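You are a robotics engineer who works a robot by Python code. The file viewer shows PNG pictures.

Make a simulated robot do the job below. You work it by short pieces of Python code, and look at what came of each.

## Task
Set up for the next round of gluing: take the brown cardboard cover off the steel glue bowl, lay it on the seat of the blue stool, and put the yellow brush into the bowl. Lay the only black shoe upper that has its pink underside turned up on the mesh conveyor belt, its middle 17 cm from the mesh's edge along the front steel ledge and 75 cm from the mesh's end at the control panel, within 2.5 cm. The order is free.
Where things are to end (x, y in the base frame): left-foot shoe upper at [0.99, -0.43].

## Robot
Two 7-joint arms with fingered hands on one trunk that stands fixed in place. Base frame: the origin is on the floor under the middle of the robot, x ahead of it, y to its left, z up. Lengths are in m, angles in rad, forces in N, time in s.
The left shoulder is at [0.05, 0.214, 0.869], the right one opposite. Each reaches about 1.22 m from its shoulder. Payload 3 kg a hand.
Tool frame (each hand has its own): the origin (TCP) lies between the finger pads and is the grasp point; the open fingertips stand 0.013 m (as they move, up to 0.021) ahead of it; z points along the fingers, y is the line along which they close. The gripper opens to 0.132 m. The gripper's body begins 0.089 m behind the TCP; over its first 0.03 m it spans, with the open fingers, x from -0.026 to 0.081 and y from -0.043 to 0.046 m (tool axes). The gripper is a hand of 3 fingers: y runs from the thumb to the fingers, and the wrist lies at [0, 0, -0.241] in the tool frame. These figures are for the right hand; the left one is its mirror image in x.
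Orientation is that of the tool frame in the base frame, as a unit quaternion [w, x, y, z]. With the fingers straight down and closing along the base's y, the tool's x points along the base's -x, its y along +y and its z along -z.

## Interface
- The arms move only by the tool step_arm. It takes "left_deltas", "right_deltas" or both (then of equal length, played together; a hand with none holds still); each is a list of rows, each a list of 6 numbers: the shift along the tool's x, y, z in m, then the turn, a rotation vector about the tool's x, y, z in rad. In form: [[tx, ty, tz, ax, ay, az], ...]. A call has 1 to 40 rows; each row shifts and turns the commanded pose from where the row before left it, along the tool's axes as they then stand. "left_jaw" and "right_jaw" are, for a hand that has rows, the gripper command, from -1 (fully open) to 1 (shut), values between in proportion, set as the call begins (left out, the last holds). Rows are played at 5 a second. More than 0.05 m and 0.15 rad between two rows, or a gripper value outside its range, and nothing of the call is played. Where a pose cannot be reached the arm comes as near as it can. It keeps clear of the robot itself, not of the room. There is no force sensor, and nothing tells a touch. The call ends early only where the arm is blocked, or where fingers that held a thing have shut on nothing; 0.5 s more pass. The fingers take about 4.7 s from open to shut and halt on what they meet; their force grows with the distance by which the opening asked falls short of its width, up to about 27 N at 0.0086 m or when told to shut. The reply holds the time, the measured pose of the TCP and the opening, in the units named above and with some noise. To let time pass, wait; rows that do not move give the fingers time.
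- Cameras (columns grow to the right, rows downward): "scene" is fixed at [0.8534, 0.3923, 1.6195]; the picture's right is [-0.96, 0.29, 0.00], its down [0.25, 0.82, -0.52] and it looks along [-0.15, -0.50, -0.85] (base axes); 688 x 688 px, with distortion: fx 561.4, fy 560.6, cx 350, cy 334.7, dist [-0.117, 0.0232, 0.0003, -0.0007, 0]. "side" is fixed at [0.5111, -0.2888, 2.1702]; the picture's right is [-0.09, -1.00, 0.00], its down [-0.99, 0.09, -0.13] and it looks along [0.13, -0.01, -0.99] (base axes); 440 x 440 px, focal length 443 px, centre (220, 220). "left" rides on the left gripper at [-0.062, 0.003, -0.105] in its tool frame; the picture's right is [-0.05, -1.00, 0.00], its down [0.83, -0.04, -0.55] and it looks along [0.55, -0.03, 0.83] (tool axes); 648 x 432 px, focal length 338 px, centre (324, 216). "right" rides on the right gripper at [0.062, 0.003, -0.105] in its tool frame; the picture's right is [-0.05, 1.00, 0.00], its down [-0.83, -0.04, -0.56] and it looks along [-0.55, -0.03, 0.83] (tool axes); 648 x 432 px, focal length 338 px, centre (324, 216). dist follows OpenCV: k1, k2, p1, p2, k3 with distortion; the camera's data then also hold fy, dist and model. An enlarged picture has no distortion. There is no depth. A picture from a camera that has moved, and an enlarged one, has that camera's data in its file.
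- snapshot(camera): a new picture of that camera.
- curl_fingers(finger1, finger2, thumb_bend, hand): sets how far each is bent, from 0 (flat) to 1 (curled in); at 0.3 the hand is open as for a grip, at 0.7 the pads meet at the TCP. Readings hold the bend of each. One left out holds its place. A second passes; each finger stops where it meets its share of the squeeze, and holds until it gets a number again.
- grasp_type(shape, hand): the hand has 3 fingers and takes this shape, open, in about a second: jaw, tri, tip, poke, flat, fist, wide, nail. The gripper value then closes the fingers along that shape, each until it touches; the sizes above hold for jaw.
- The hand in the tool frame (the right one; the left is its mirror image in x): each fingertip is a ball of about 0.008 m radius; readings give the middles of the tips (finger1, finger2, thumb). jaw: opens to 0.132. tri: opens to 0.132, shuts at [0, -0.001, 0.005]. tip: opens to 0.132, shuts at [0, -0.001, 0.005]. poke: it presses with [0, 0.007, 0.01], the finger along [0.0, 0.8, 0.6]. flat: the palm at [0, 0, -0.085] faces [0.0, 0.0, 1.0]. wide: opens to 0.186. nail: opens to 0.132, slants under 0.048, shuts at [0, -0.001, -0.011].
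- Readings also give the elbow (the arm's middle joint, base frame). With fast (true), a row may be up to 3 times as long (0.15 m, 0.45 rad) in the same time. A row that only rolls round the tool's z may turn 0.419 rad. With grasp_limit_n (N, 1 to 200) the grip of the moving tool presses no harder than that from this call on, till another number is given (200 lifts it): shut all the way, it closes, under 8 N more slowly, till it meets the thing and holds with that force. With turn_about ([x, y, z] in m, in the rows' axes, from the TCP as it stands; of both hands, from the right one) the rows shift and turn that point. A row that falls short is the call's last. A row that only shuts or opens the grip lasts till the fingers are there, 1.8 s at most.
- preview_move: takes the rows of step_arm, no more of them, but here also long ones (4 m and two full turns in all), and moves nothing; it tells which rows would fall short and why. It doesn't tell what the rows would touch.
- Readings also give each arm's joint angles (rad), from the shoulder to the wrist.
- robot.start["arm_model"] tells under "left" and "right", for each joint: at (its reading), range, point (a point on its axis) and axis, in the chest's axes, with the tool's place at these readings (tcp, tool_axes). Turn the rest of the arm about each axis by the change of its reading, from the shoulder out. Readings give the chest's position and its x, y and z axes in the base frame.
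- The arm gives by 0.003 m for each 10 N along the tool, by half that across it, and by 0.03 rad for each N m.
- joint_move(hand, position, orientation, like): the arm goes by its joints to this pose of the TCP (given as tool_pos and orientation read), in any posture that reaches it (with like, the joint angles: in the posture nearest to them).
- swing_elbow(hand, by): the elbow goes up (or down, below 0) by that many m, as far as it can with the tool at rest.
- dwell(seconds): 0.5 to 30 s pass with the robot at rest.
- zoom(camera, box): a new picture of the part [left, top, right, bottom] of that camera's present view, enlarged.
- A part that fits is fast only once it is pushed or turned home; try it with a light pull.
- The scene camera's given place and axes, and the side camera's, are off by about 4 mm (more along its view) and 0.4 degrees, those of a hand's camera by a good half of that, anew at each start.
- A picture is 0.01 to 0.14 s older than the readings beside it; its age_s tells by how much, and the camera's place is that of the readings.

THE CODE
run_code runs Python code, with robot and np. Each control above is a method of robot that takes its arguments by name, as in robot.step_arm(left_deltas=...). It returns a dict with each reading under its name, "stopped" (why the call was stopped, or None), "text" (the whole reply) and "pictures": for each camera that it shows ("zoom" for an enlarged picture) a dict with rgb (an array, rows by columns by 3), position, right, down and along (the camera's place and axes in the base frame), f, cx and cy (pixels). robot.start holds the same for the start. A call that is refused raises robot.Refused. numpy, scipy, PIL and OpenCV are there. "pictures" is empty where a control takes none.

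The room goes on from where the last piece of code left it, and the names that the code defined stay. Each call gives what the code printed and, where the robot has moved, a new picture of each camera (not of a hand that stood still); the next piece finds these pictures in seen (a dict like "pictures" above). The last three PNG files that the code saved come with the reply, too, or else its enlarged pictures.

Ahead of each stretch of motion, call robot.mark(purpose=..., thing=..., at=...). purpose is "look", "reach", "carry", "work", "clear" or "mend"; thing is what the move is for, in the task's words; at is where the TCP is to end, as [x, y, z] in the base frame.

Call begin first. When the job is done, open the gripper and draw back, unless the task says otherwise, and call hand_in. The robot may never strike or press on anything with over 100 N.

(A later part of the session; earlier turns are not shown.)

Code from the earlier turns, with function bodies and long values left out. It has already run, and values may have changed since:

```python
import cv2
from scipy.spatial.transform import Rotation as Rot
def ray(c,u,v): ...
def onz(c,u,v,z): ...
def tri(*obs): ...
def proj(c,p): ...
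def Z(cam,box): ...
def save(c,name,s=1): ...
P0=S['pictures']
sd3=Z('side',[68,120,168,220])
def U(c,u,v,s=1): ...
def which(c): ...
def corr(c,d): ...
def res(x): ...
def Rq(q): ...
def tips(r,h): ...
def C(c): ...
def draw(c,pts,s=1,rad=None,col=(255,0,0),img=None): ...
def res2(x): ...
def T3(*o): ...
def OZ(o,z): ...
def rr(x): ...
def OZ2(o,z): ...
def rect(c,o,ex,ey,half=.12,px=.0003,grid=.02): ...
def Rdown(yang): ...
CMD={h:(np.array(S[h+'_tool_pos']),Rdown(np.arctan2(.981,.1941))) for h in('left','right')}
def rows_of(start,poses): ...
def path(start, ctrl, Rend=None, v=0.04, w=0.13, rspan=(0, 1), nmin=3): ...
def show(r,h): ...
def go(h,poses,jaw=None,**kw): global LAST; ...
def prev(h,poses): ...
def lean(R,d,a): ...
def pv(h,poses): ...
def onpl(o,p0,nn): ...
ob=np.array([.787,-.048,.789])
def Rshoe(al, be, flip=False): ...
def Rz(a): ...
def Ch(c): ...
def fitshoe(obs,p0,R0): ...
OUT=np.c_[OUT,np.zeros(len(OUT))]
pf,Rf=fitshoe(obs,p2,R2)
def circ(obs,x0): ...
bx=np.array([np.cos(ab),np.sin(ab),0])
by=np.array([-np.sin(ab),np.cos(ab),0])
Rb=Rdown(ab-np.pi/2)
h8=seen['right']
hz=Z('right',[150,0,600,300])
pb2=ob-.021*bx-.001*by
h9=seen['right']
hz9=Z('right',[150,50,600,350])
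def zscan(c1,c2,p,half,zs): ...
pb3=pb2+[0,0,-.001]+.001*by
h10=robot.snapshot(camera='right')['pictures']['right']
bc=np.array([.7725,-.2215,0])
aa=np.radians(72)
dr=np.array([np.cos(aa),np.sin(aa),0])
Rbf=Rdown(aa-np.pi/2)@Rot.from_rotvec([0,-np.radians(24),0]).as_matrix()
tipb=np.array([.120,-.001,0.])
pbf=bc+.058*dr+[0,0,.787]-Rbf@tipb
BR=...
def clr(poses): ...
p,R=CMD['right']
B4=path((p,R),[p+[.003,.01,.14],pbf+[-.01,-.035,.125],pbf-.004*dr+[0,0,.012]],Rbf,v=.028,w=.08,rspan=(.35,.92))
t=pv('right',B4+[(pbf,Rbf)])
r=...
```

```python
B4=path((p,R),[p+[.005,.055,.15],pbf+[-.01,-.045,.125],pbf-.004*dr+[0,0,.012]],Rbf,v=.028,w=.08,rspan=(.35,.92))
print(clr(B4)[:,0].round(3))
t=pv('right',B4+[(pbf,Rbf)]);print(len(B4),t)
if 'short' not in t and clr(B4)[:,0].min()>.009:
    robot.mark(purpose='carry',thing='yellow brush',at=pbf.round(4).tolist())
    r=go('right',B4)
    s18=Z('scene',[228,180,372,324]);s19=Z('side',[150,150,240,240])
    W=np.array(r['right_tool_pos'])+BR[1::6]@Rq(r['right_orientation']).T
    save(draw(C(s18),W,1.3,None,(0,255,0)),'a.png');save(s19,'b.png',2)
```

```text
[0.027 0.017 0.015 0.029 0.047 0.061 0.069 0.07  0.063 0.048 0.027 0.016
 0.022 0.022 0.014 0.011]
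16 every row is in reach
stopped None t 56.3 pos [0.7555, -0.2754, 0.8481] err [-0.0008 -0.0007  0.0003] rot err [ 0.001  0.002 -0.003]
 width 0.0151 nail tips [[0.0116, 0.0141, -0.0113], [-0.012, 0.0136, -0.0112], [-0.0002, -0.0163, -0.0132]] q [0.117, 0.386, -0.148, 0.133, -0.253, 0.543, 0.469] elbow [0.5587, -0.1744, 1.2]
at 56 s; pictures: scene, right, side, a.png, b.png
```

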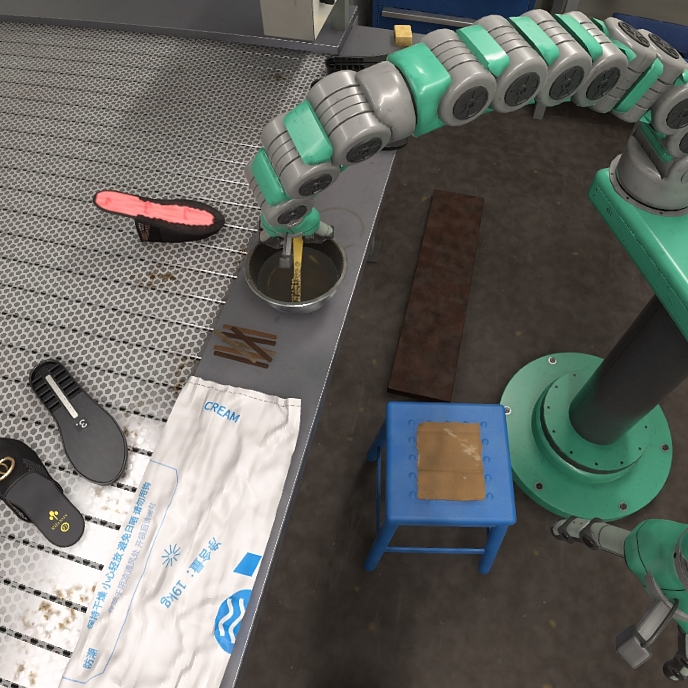

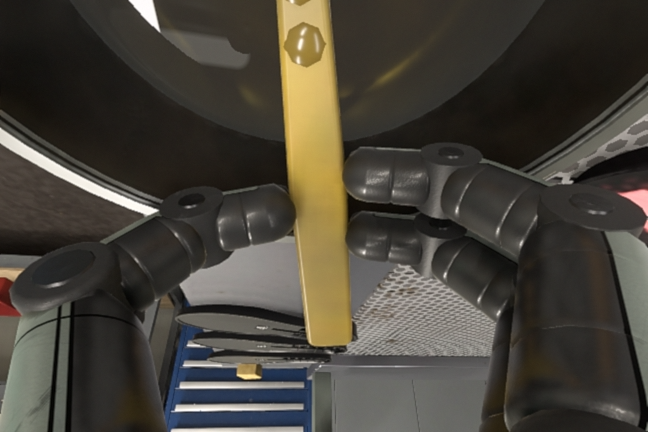

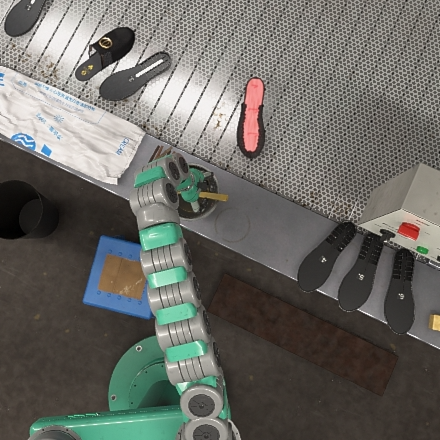

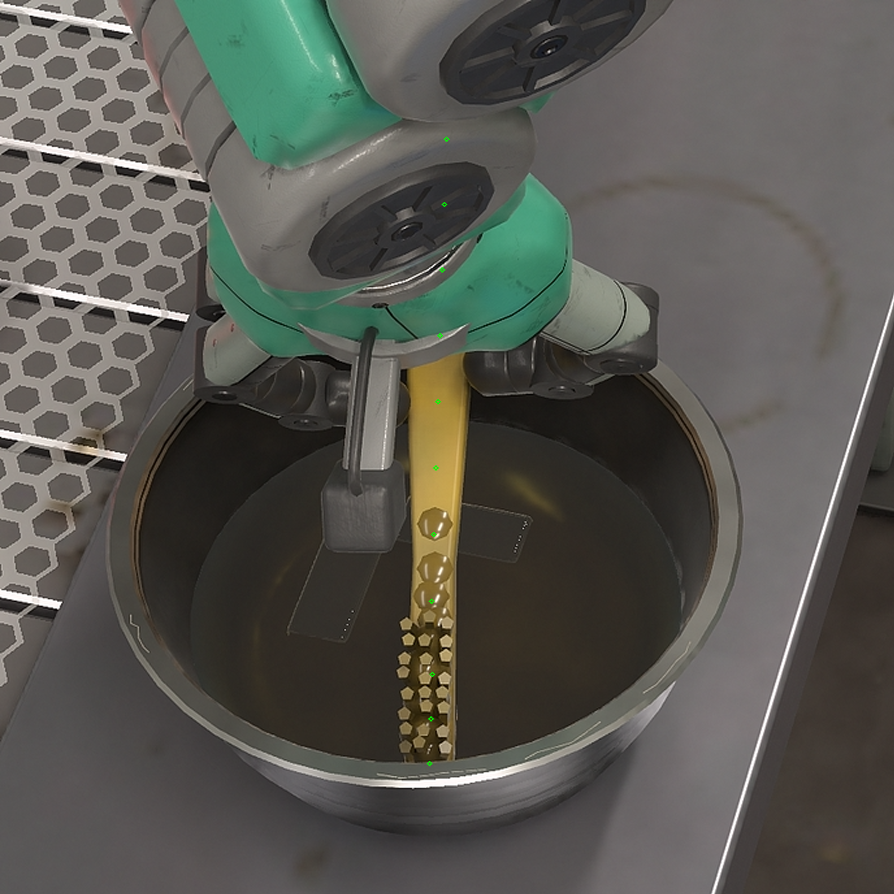

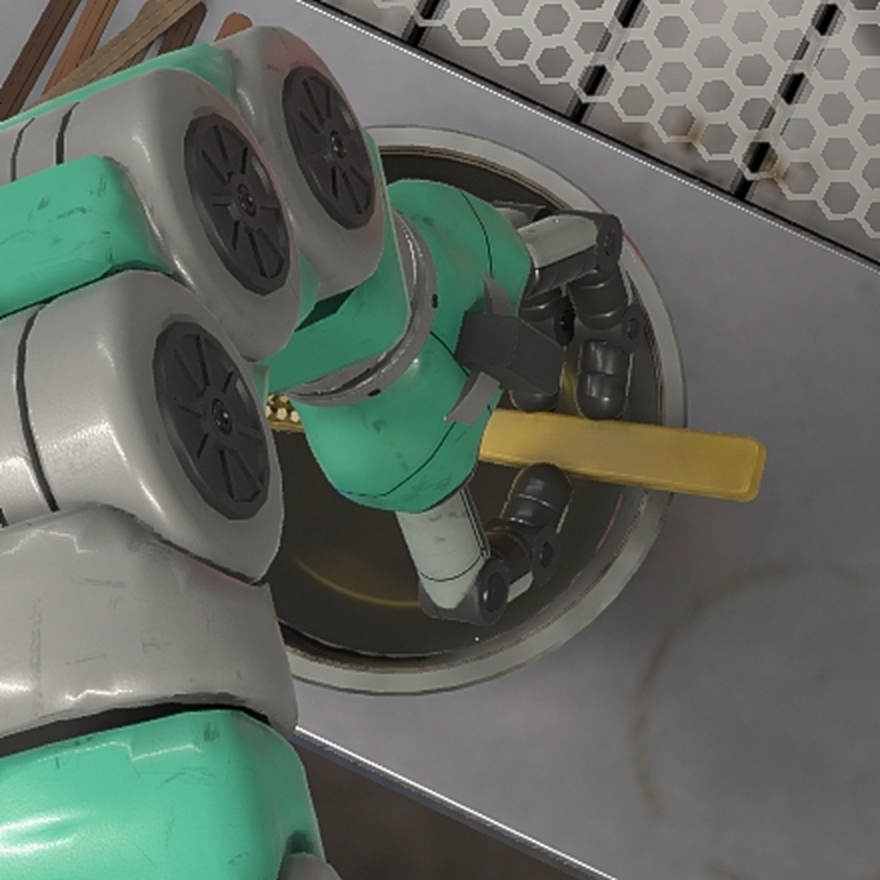

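```python
r=go('right',path(CMD['right'],[pbf+[.0005,.0005,-.001]],v=.006))
robot.mark(purpose='clear',thing='yellow brush',at=pbf.round(4).tolist())
r=go('right',[CMD['right']],jaw=1-2*.031/.132)
save(Z('scene',[228,180,372,324]),'a.png',1.3);save(Z('side',[150,150,240,240]),'b.png',2)
```

```text
stopped None t 57.8 pos [0.7584, -0.271, 0.8337] err [ 0.0004 -0.0006 -0.0011] rot err [ 0.001  0.002 -0.003]
 width 0.0151 nail tips [[0.0116, 0.0141, -0.0113], [-0.012, 0.0136, -0.0112], [-0.0002, -0.0163, -0.0132]] q [0.115, 0.393, -0.15, 0.133, -0.255, 0.538, 0.482] elbow [0.562, -0.1744, 1.1912]
stopped None t 59.2 pos [0.7583, -0.271, 0.8338] err [ 0.0003 -0.0006 -0.001 ] rot err [ 0.001  0.002 -0.003]
 width 0.0295 nail tips [[0.0122, 0.0232, -0.0115], [-0.0107, 0.0229, -0.0105], [0.0008, -0.0252, -0.0121]] q [0.115, 0.393, -0.15, 0.133, -0.255, 0.538, 0.482] elbow [0.562, -0.1744, 1.1912]
at 59 s; pictures: scene, right, side, a.png, b.png
```

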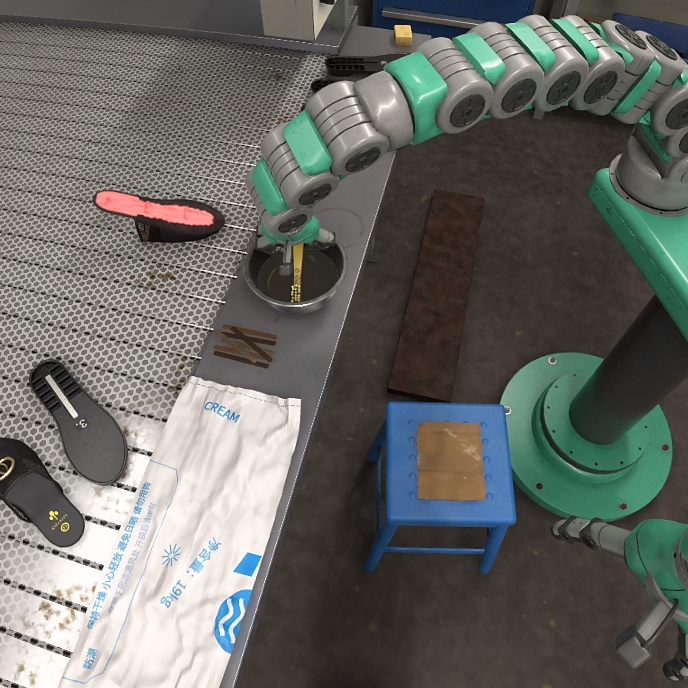

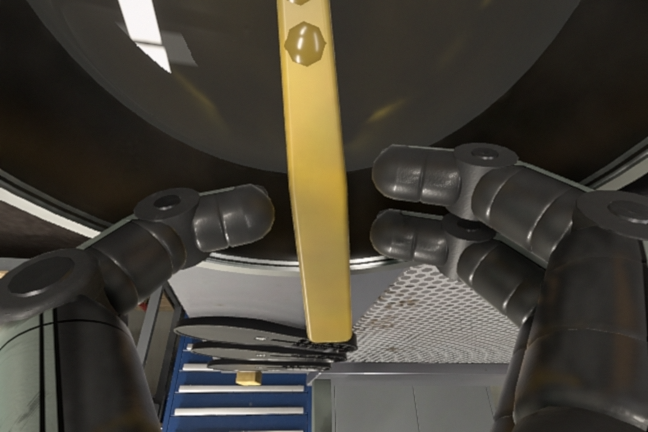

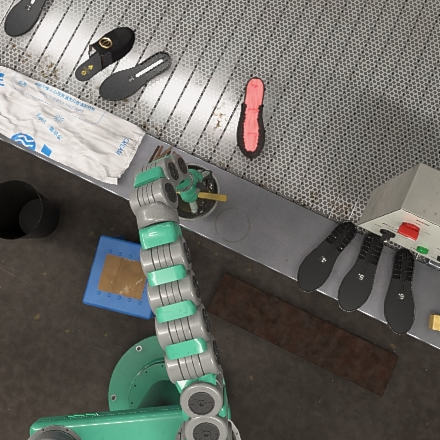

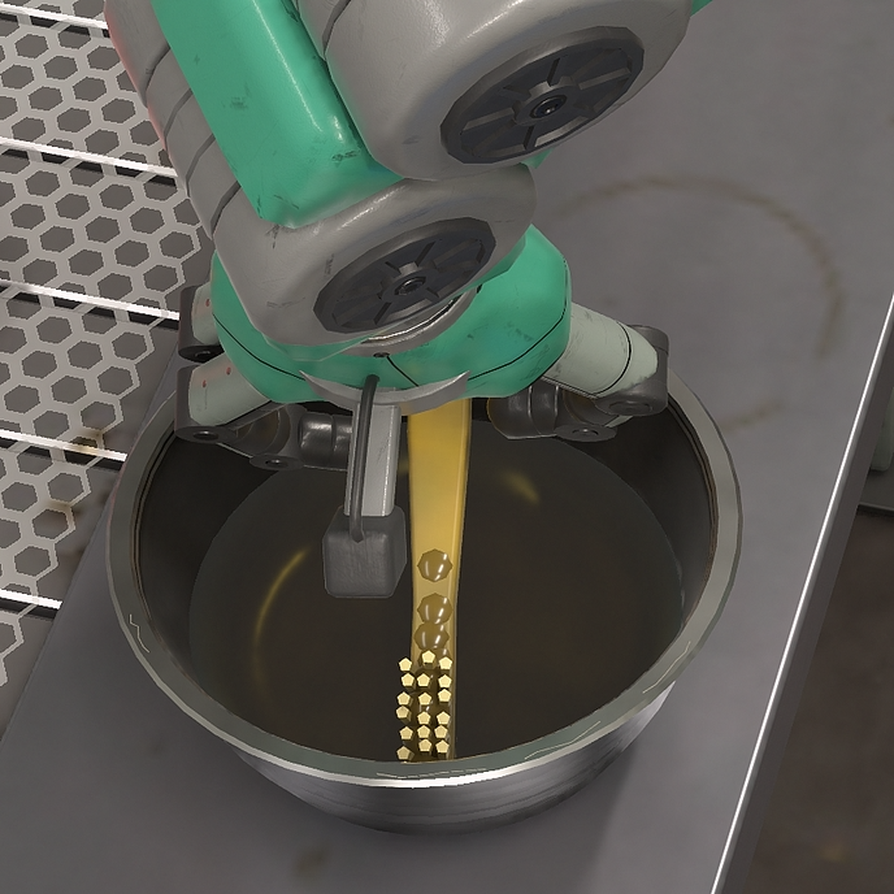

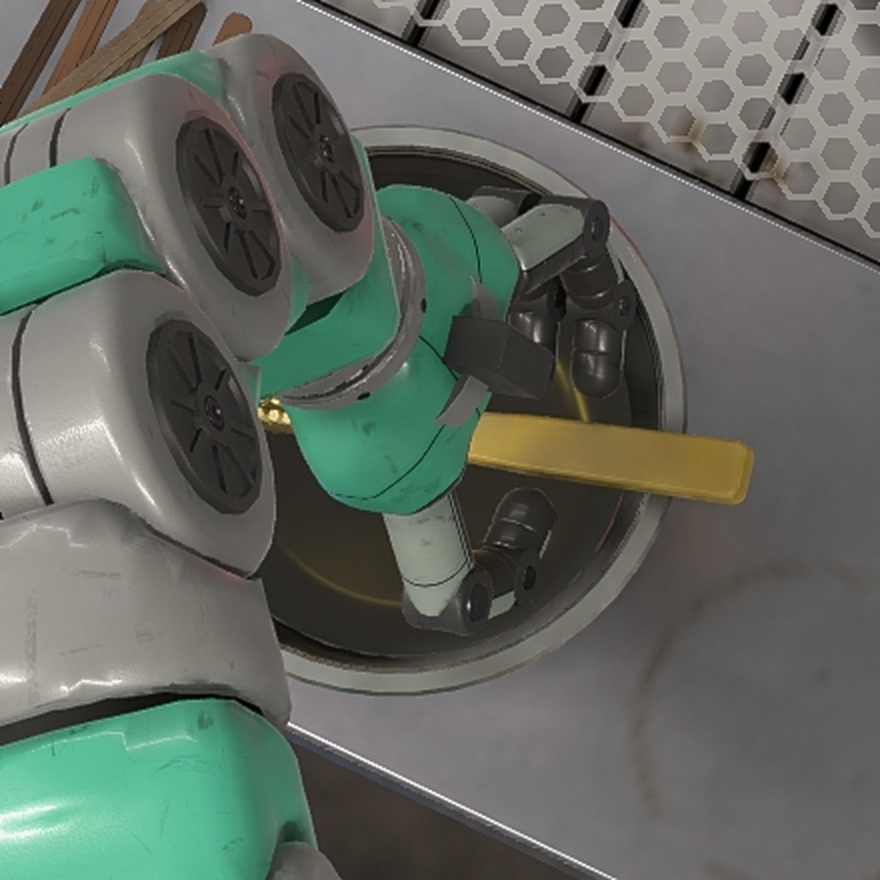

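```python
p,R=CMD['right'];pe=np.array([.57,-.33,1.06])
E=path((p,R),[p-.13*R[:,2]+[-.005,0,0],[.66,-.28,1.02],pe],Rdown(aa-np.pi/2),v=.03,w=.08,rspan=(.12,.7),nmin=16)
t=pv('right',E);print(len(E),t)
if 'short' not in t:
    robot.mark(purpose='clear',thing='yellow brush',at=pe.tolist())
    r=go('right',E,jaw=-1,grasp_limit_n=200)
    f1=Z('scene',[80,140,380,440]);save(draw(C(f1),pf+OUT@Rf.T,1.3,None,(0,255,0)),'a.png')
    f2=Z('side',[70,65,330,325]);save(f2,'b.png',2)
    f3=robot.snapshot(camera='scene')['pictures']['scene'];save(np.hstack([P0['scene']['rgb'],f3['rgb']]),'c.png')
```

```text
16 every row is in reach
stopped None t 62.8 pos [0.5704, -0.33, 1.0581] err [ 0.0004  0.     -0.0019] rot err [-0.001  0.004  0.003]
 width 0.1312 nail tips [[0.0109, 0.0745, 0.0043], [-0.0124, 0.0739, 0.0051], [-0.0002, -0.0748, 0.0038]] q [0.148, 0.12, 0.056, 0.332, -0.106, 0.485, 0.138] elbow [0.334, -0.2873, 1.4242]
at 63 s; pictures: scene, right, side, a.png, b.png, c.png
```

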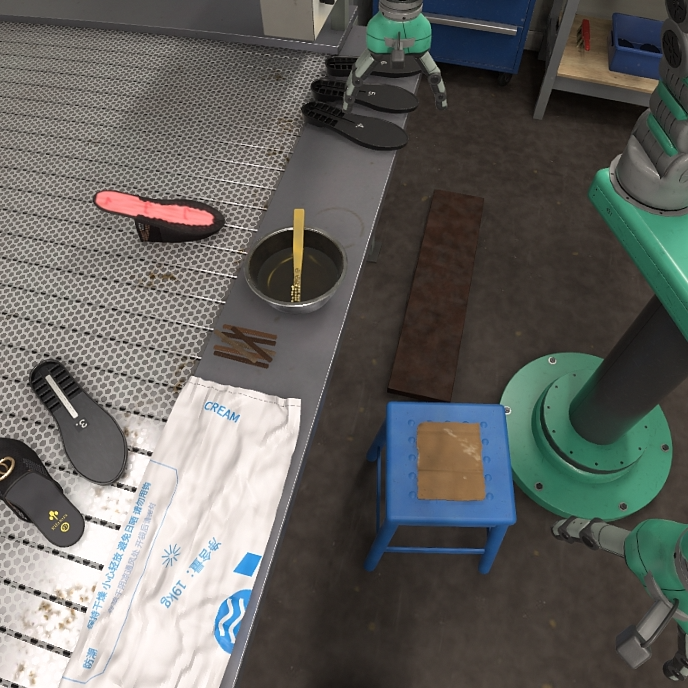

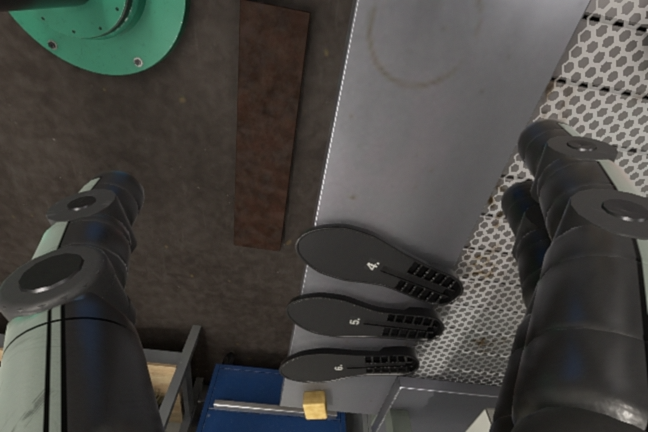

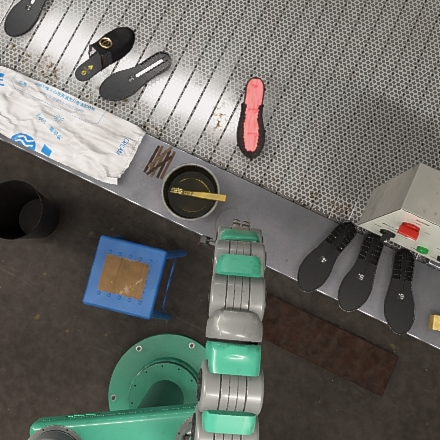

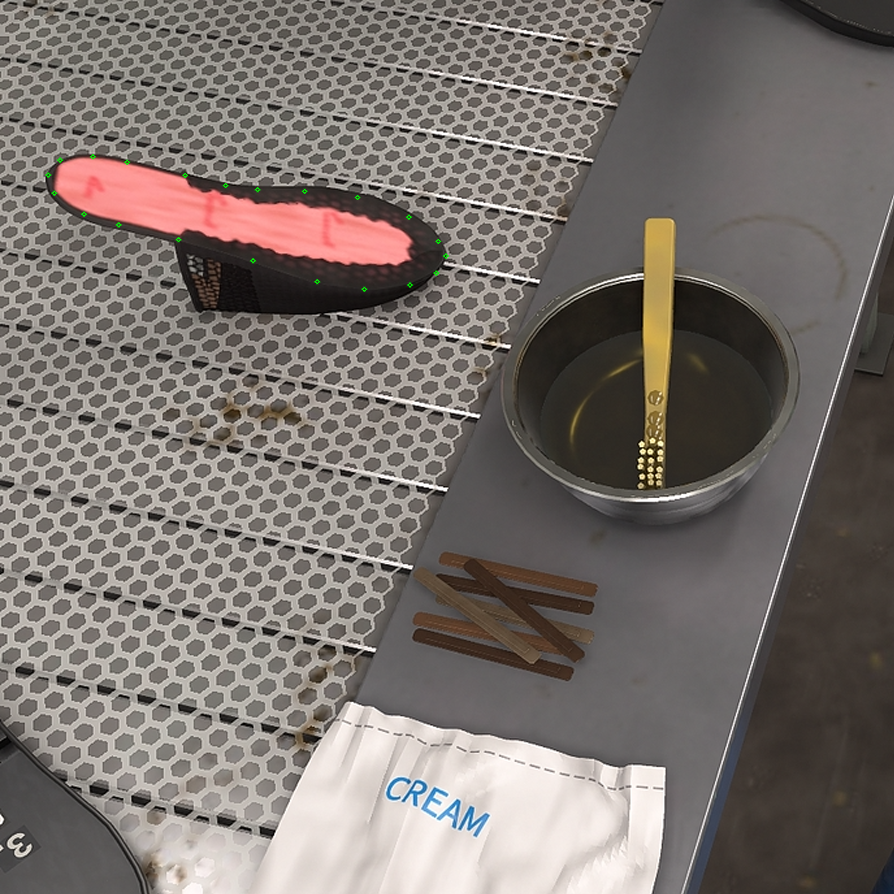

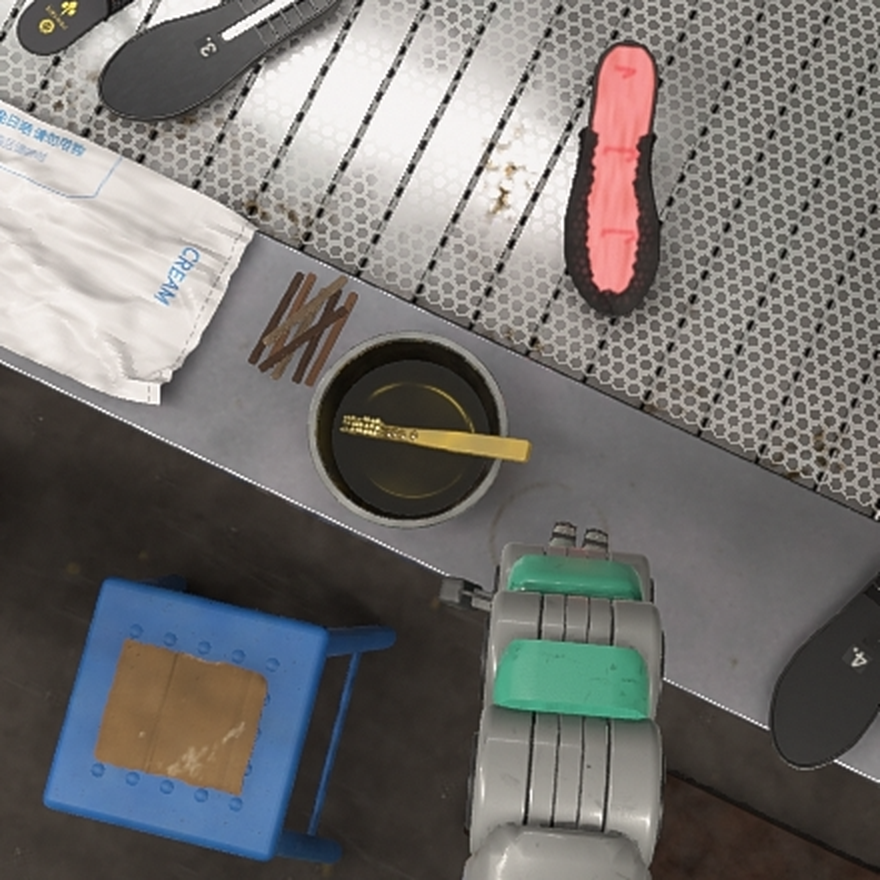

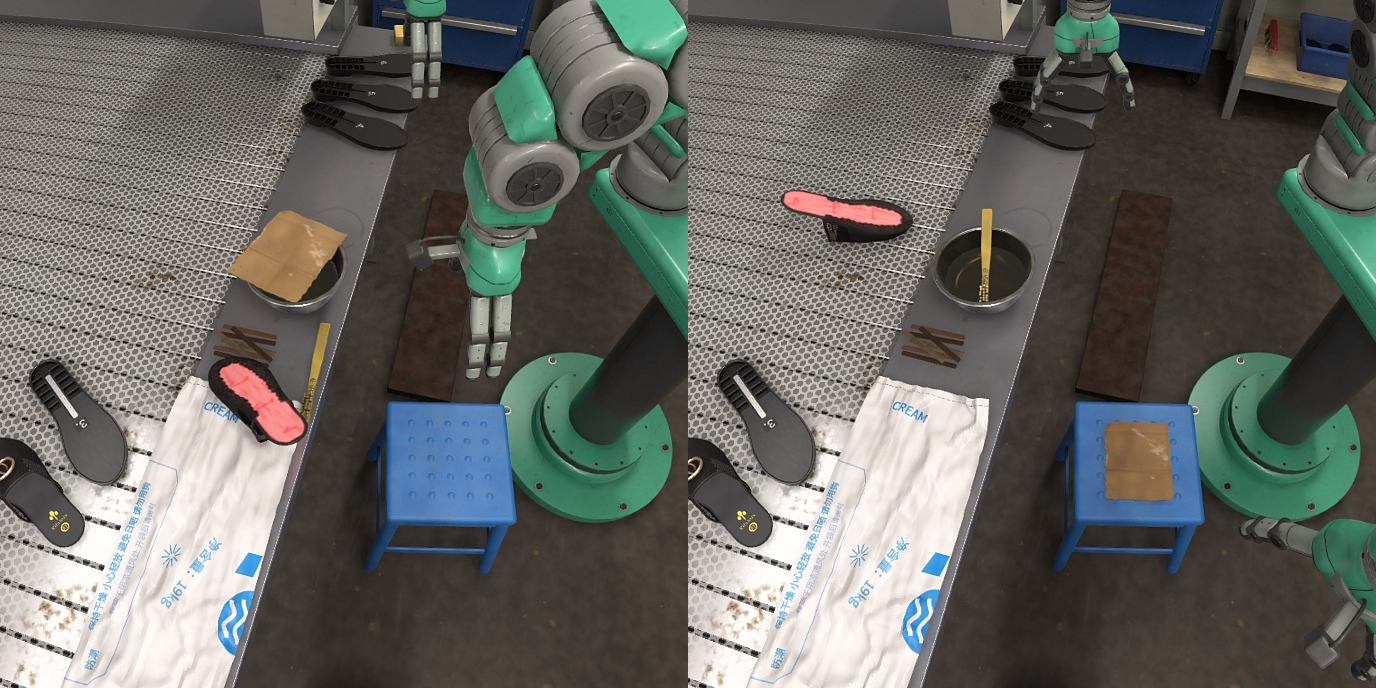

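Request:
hand_in()

```text
Handed in.
```

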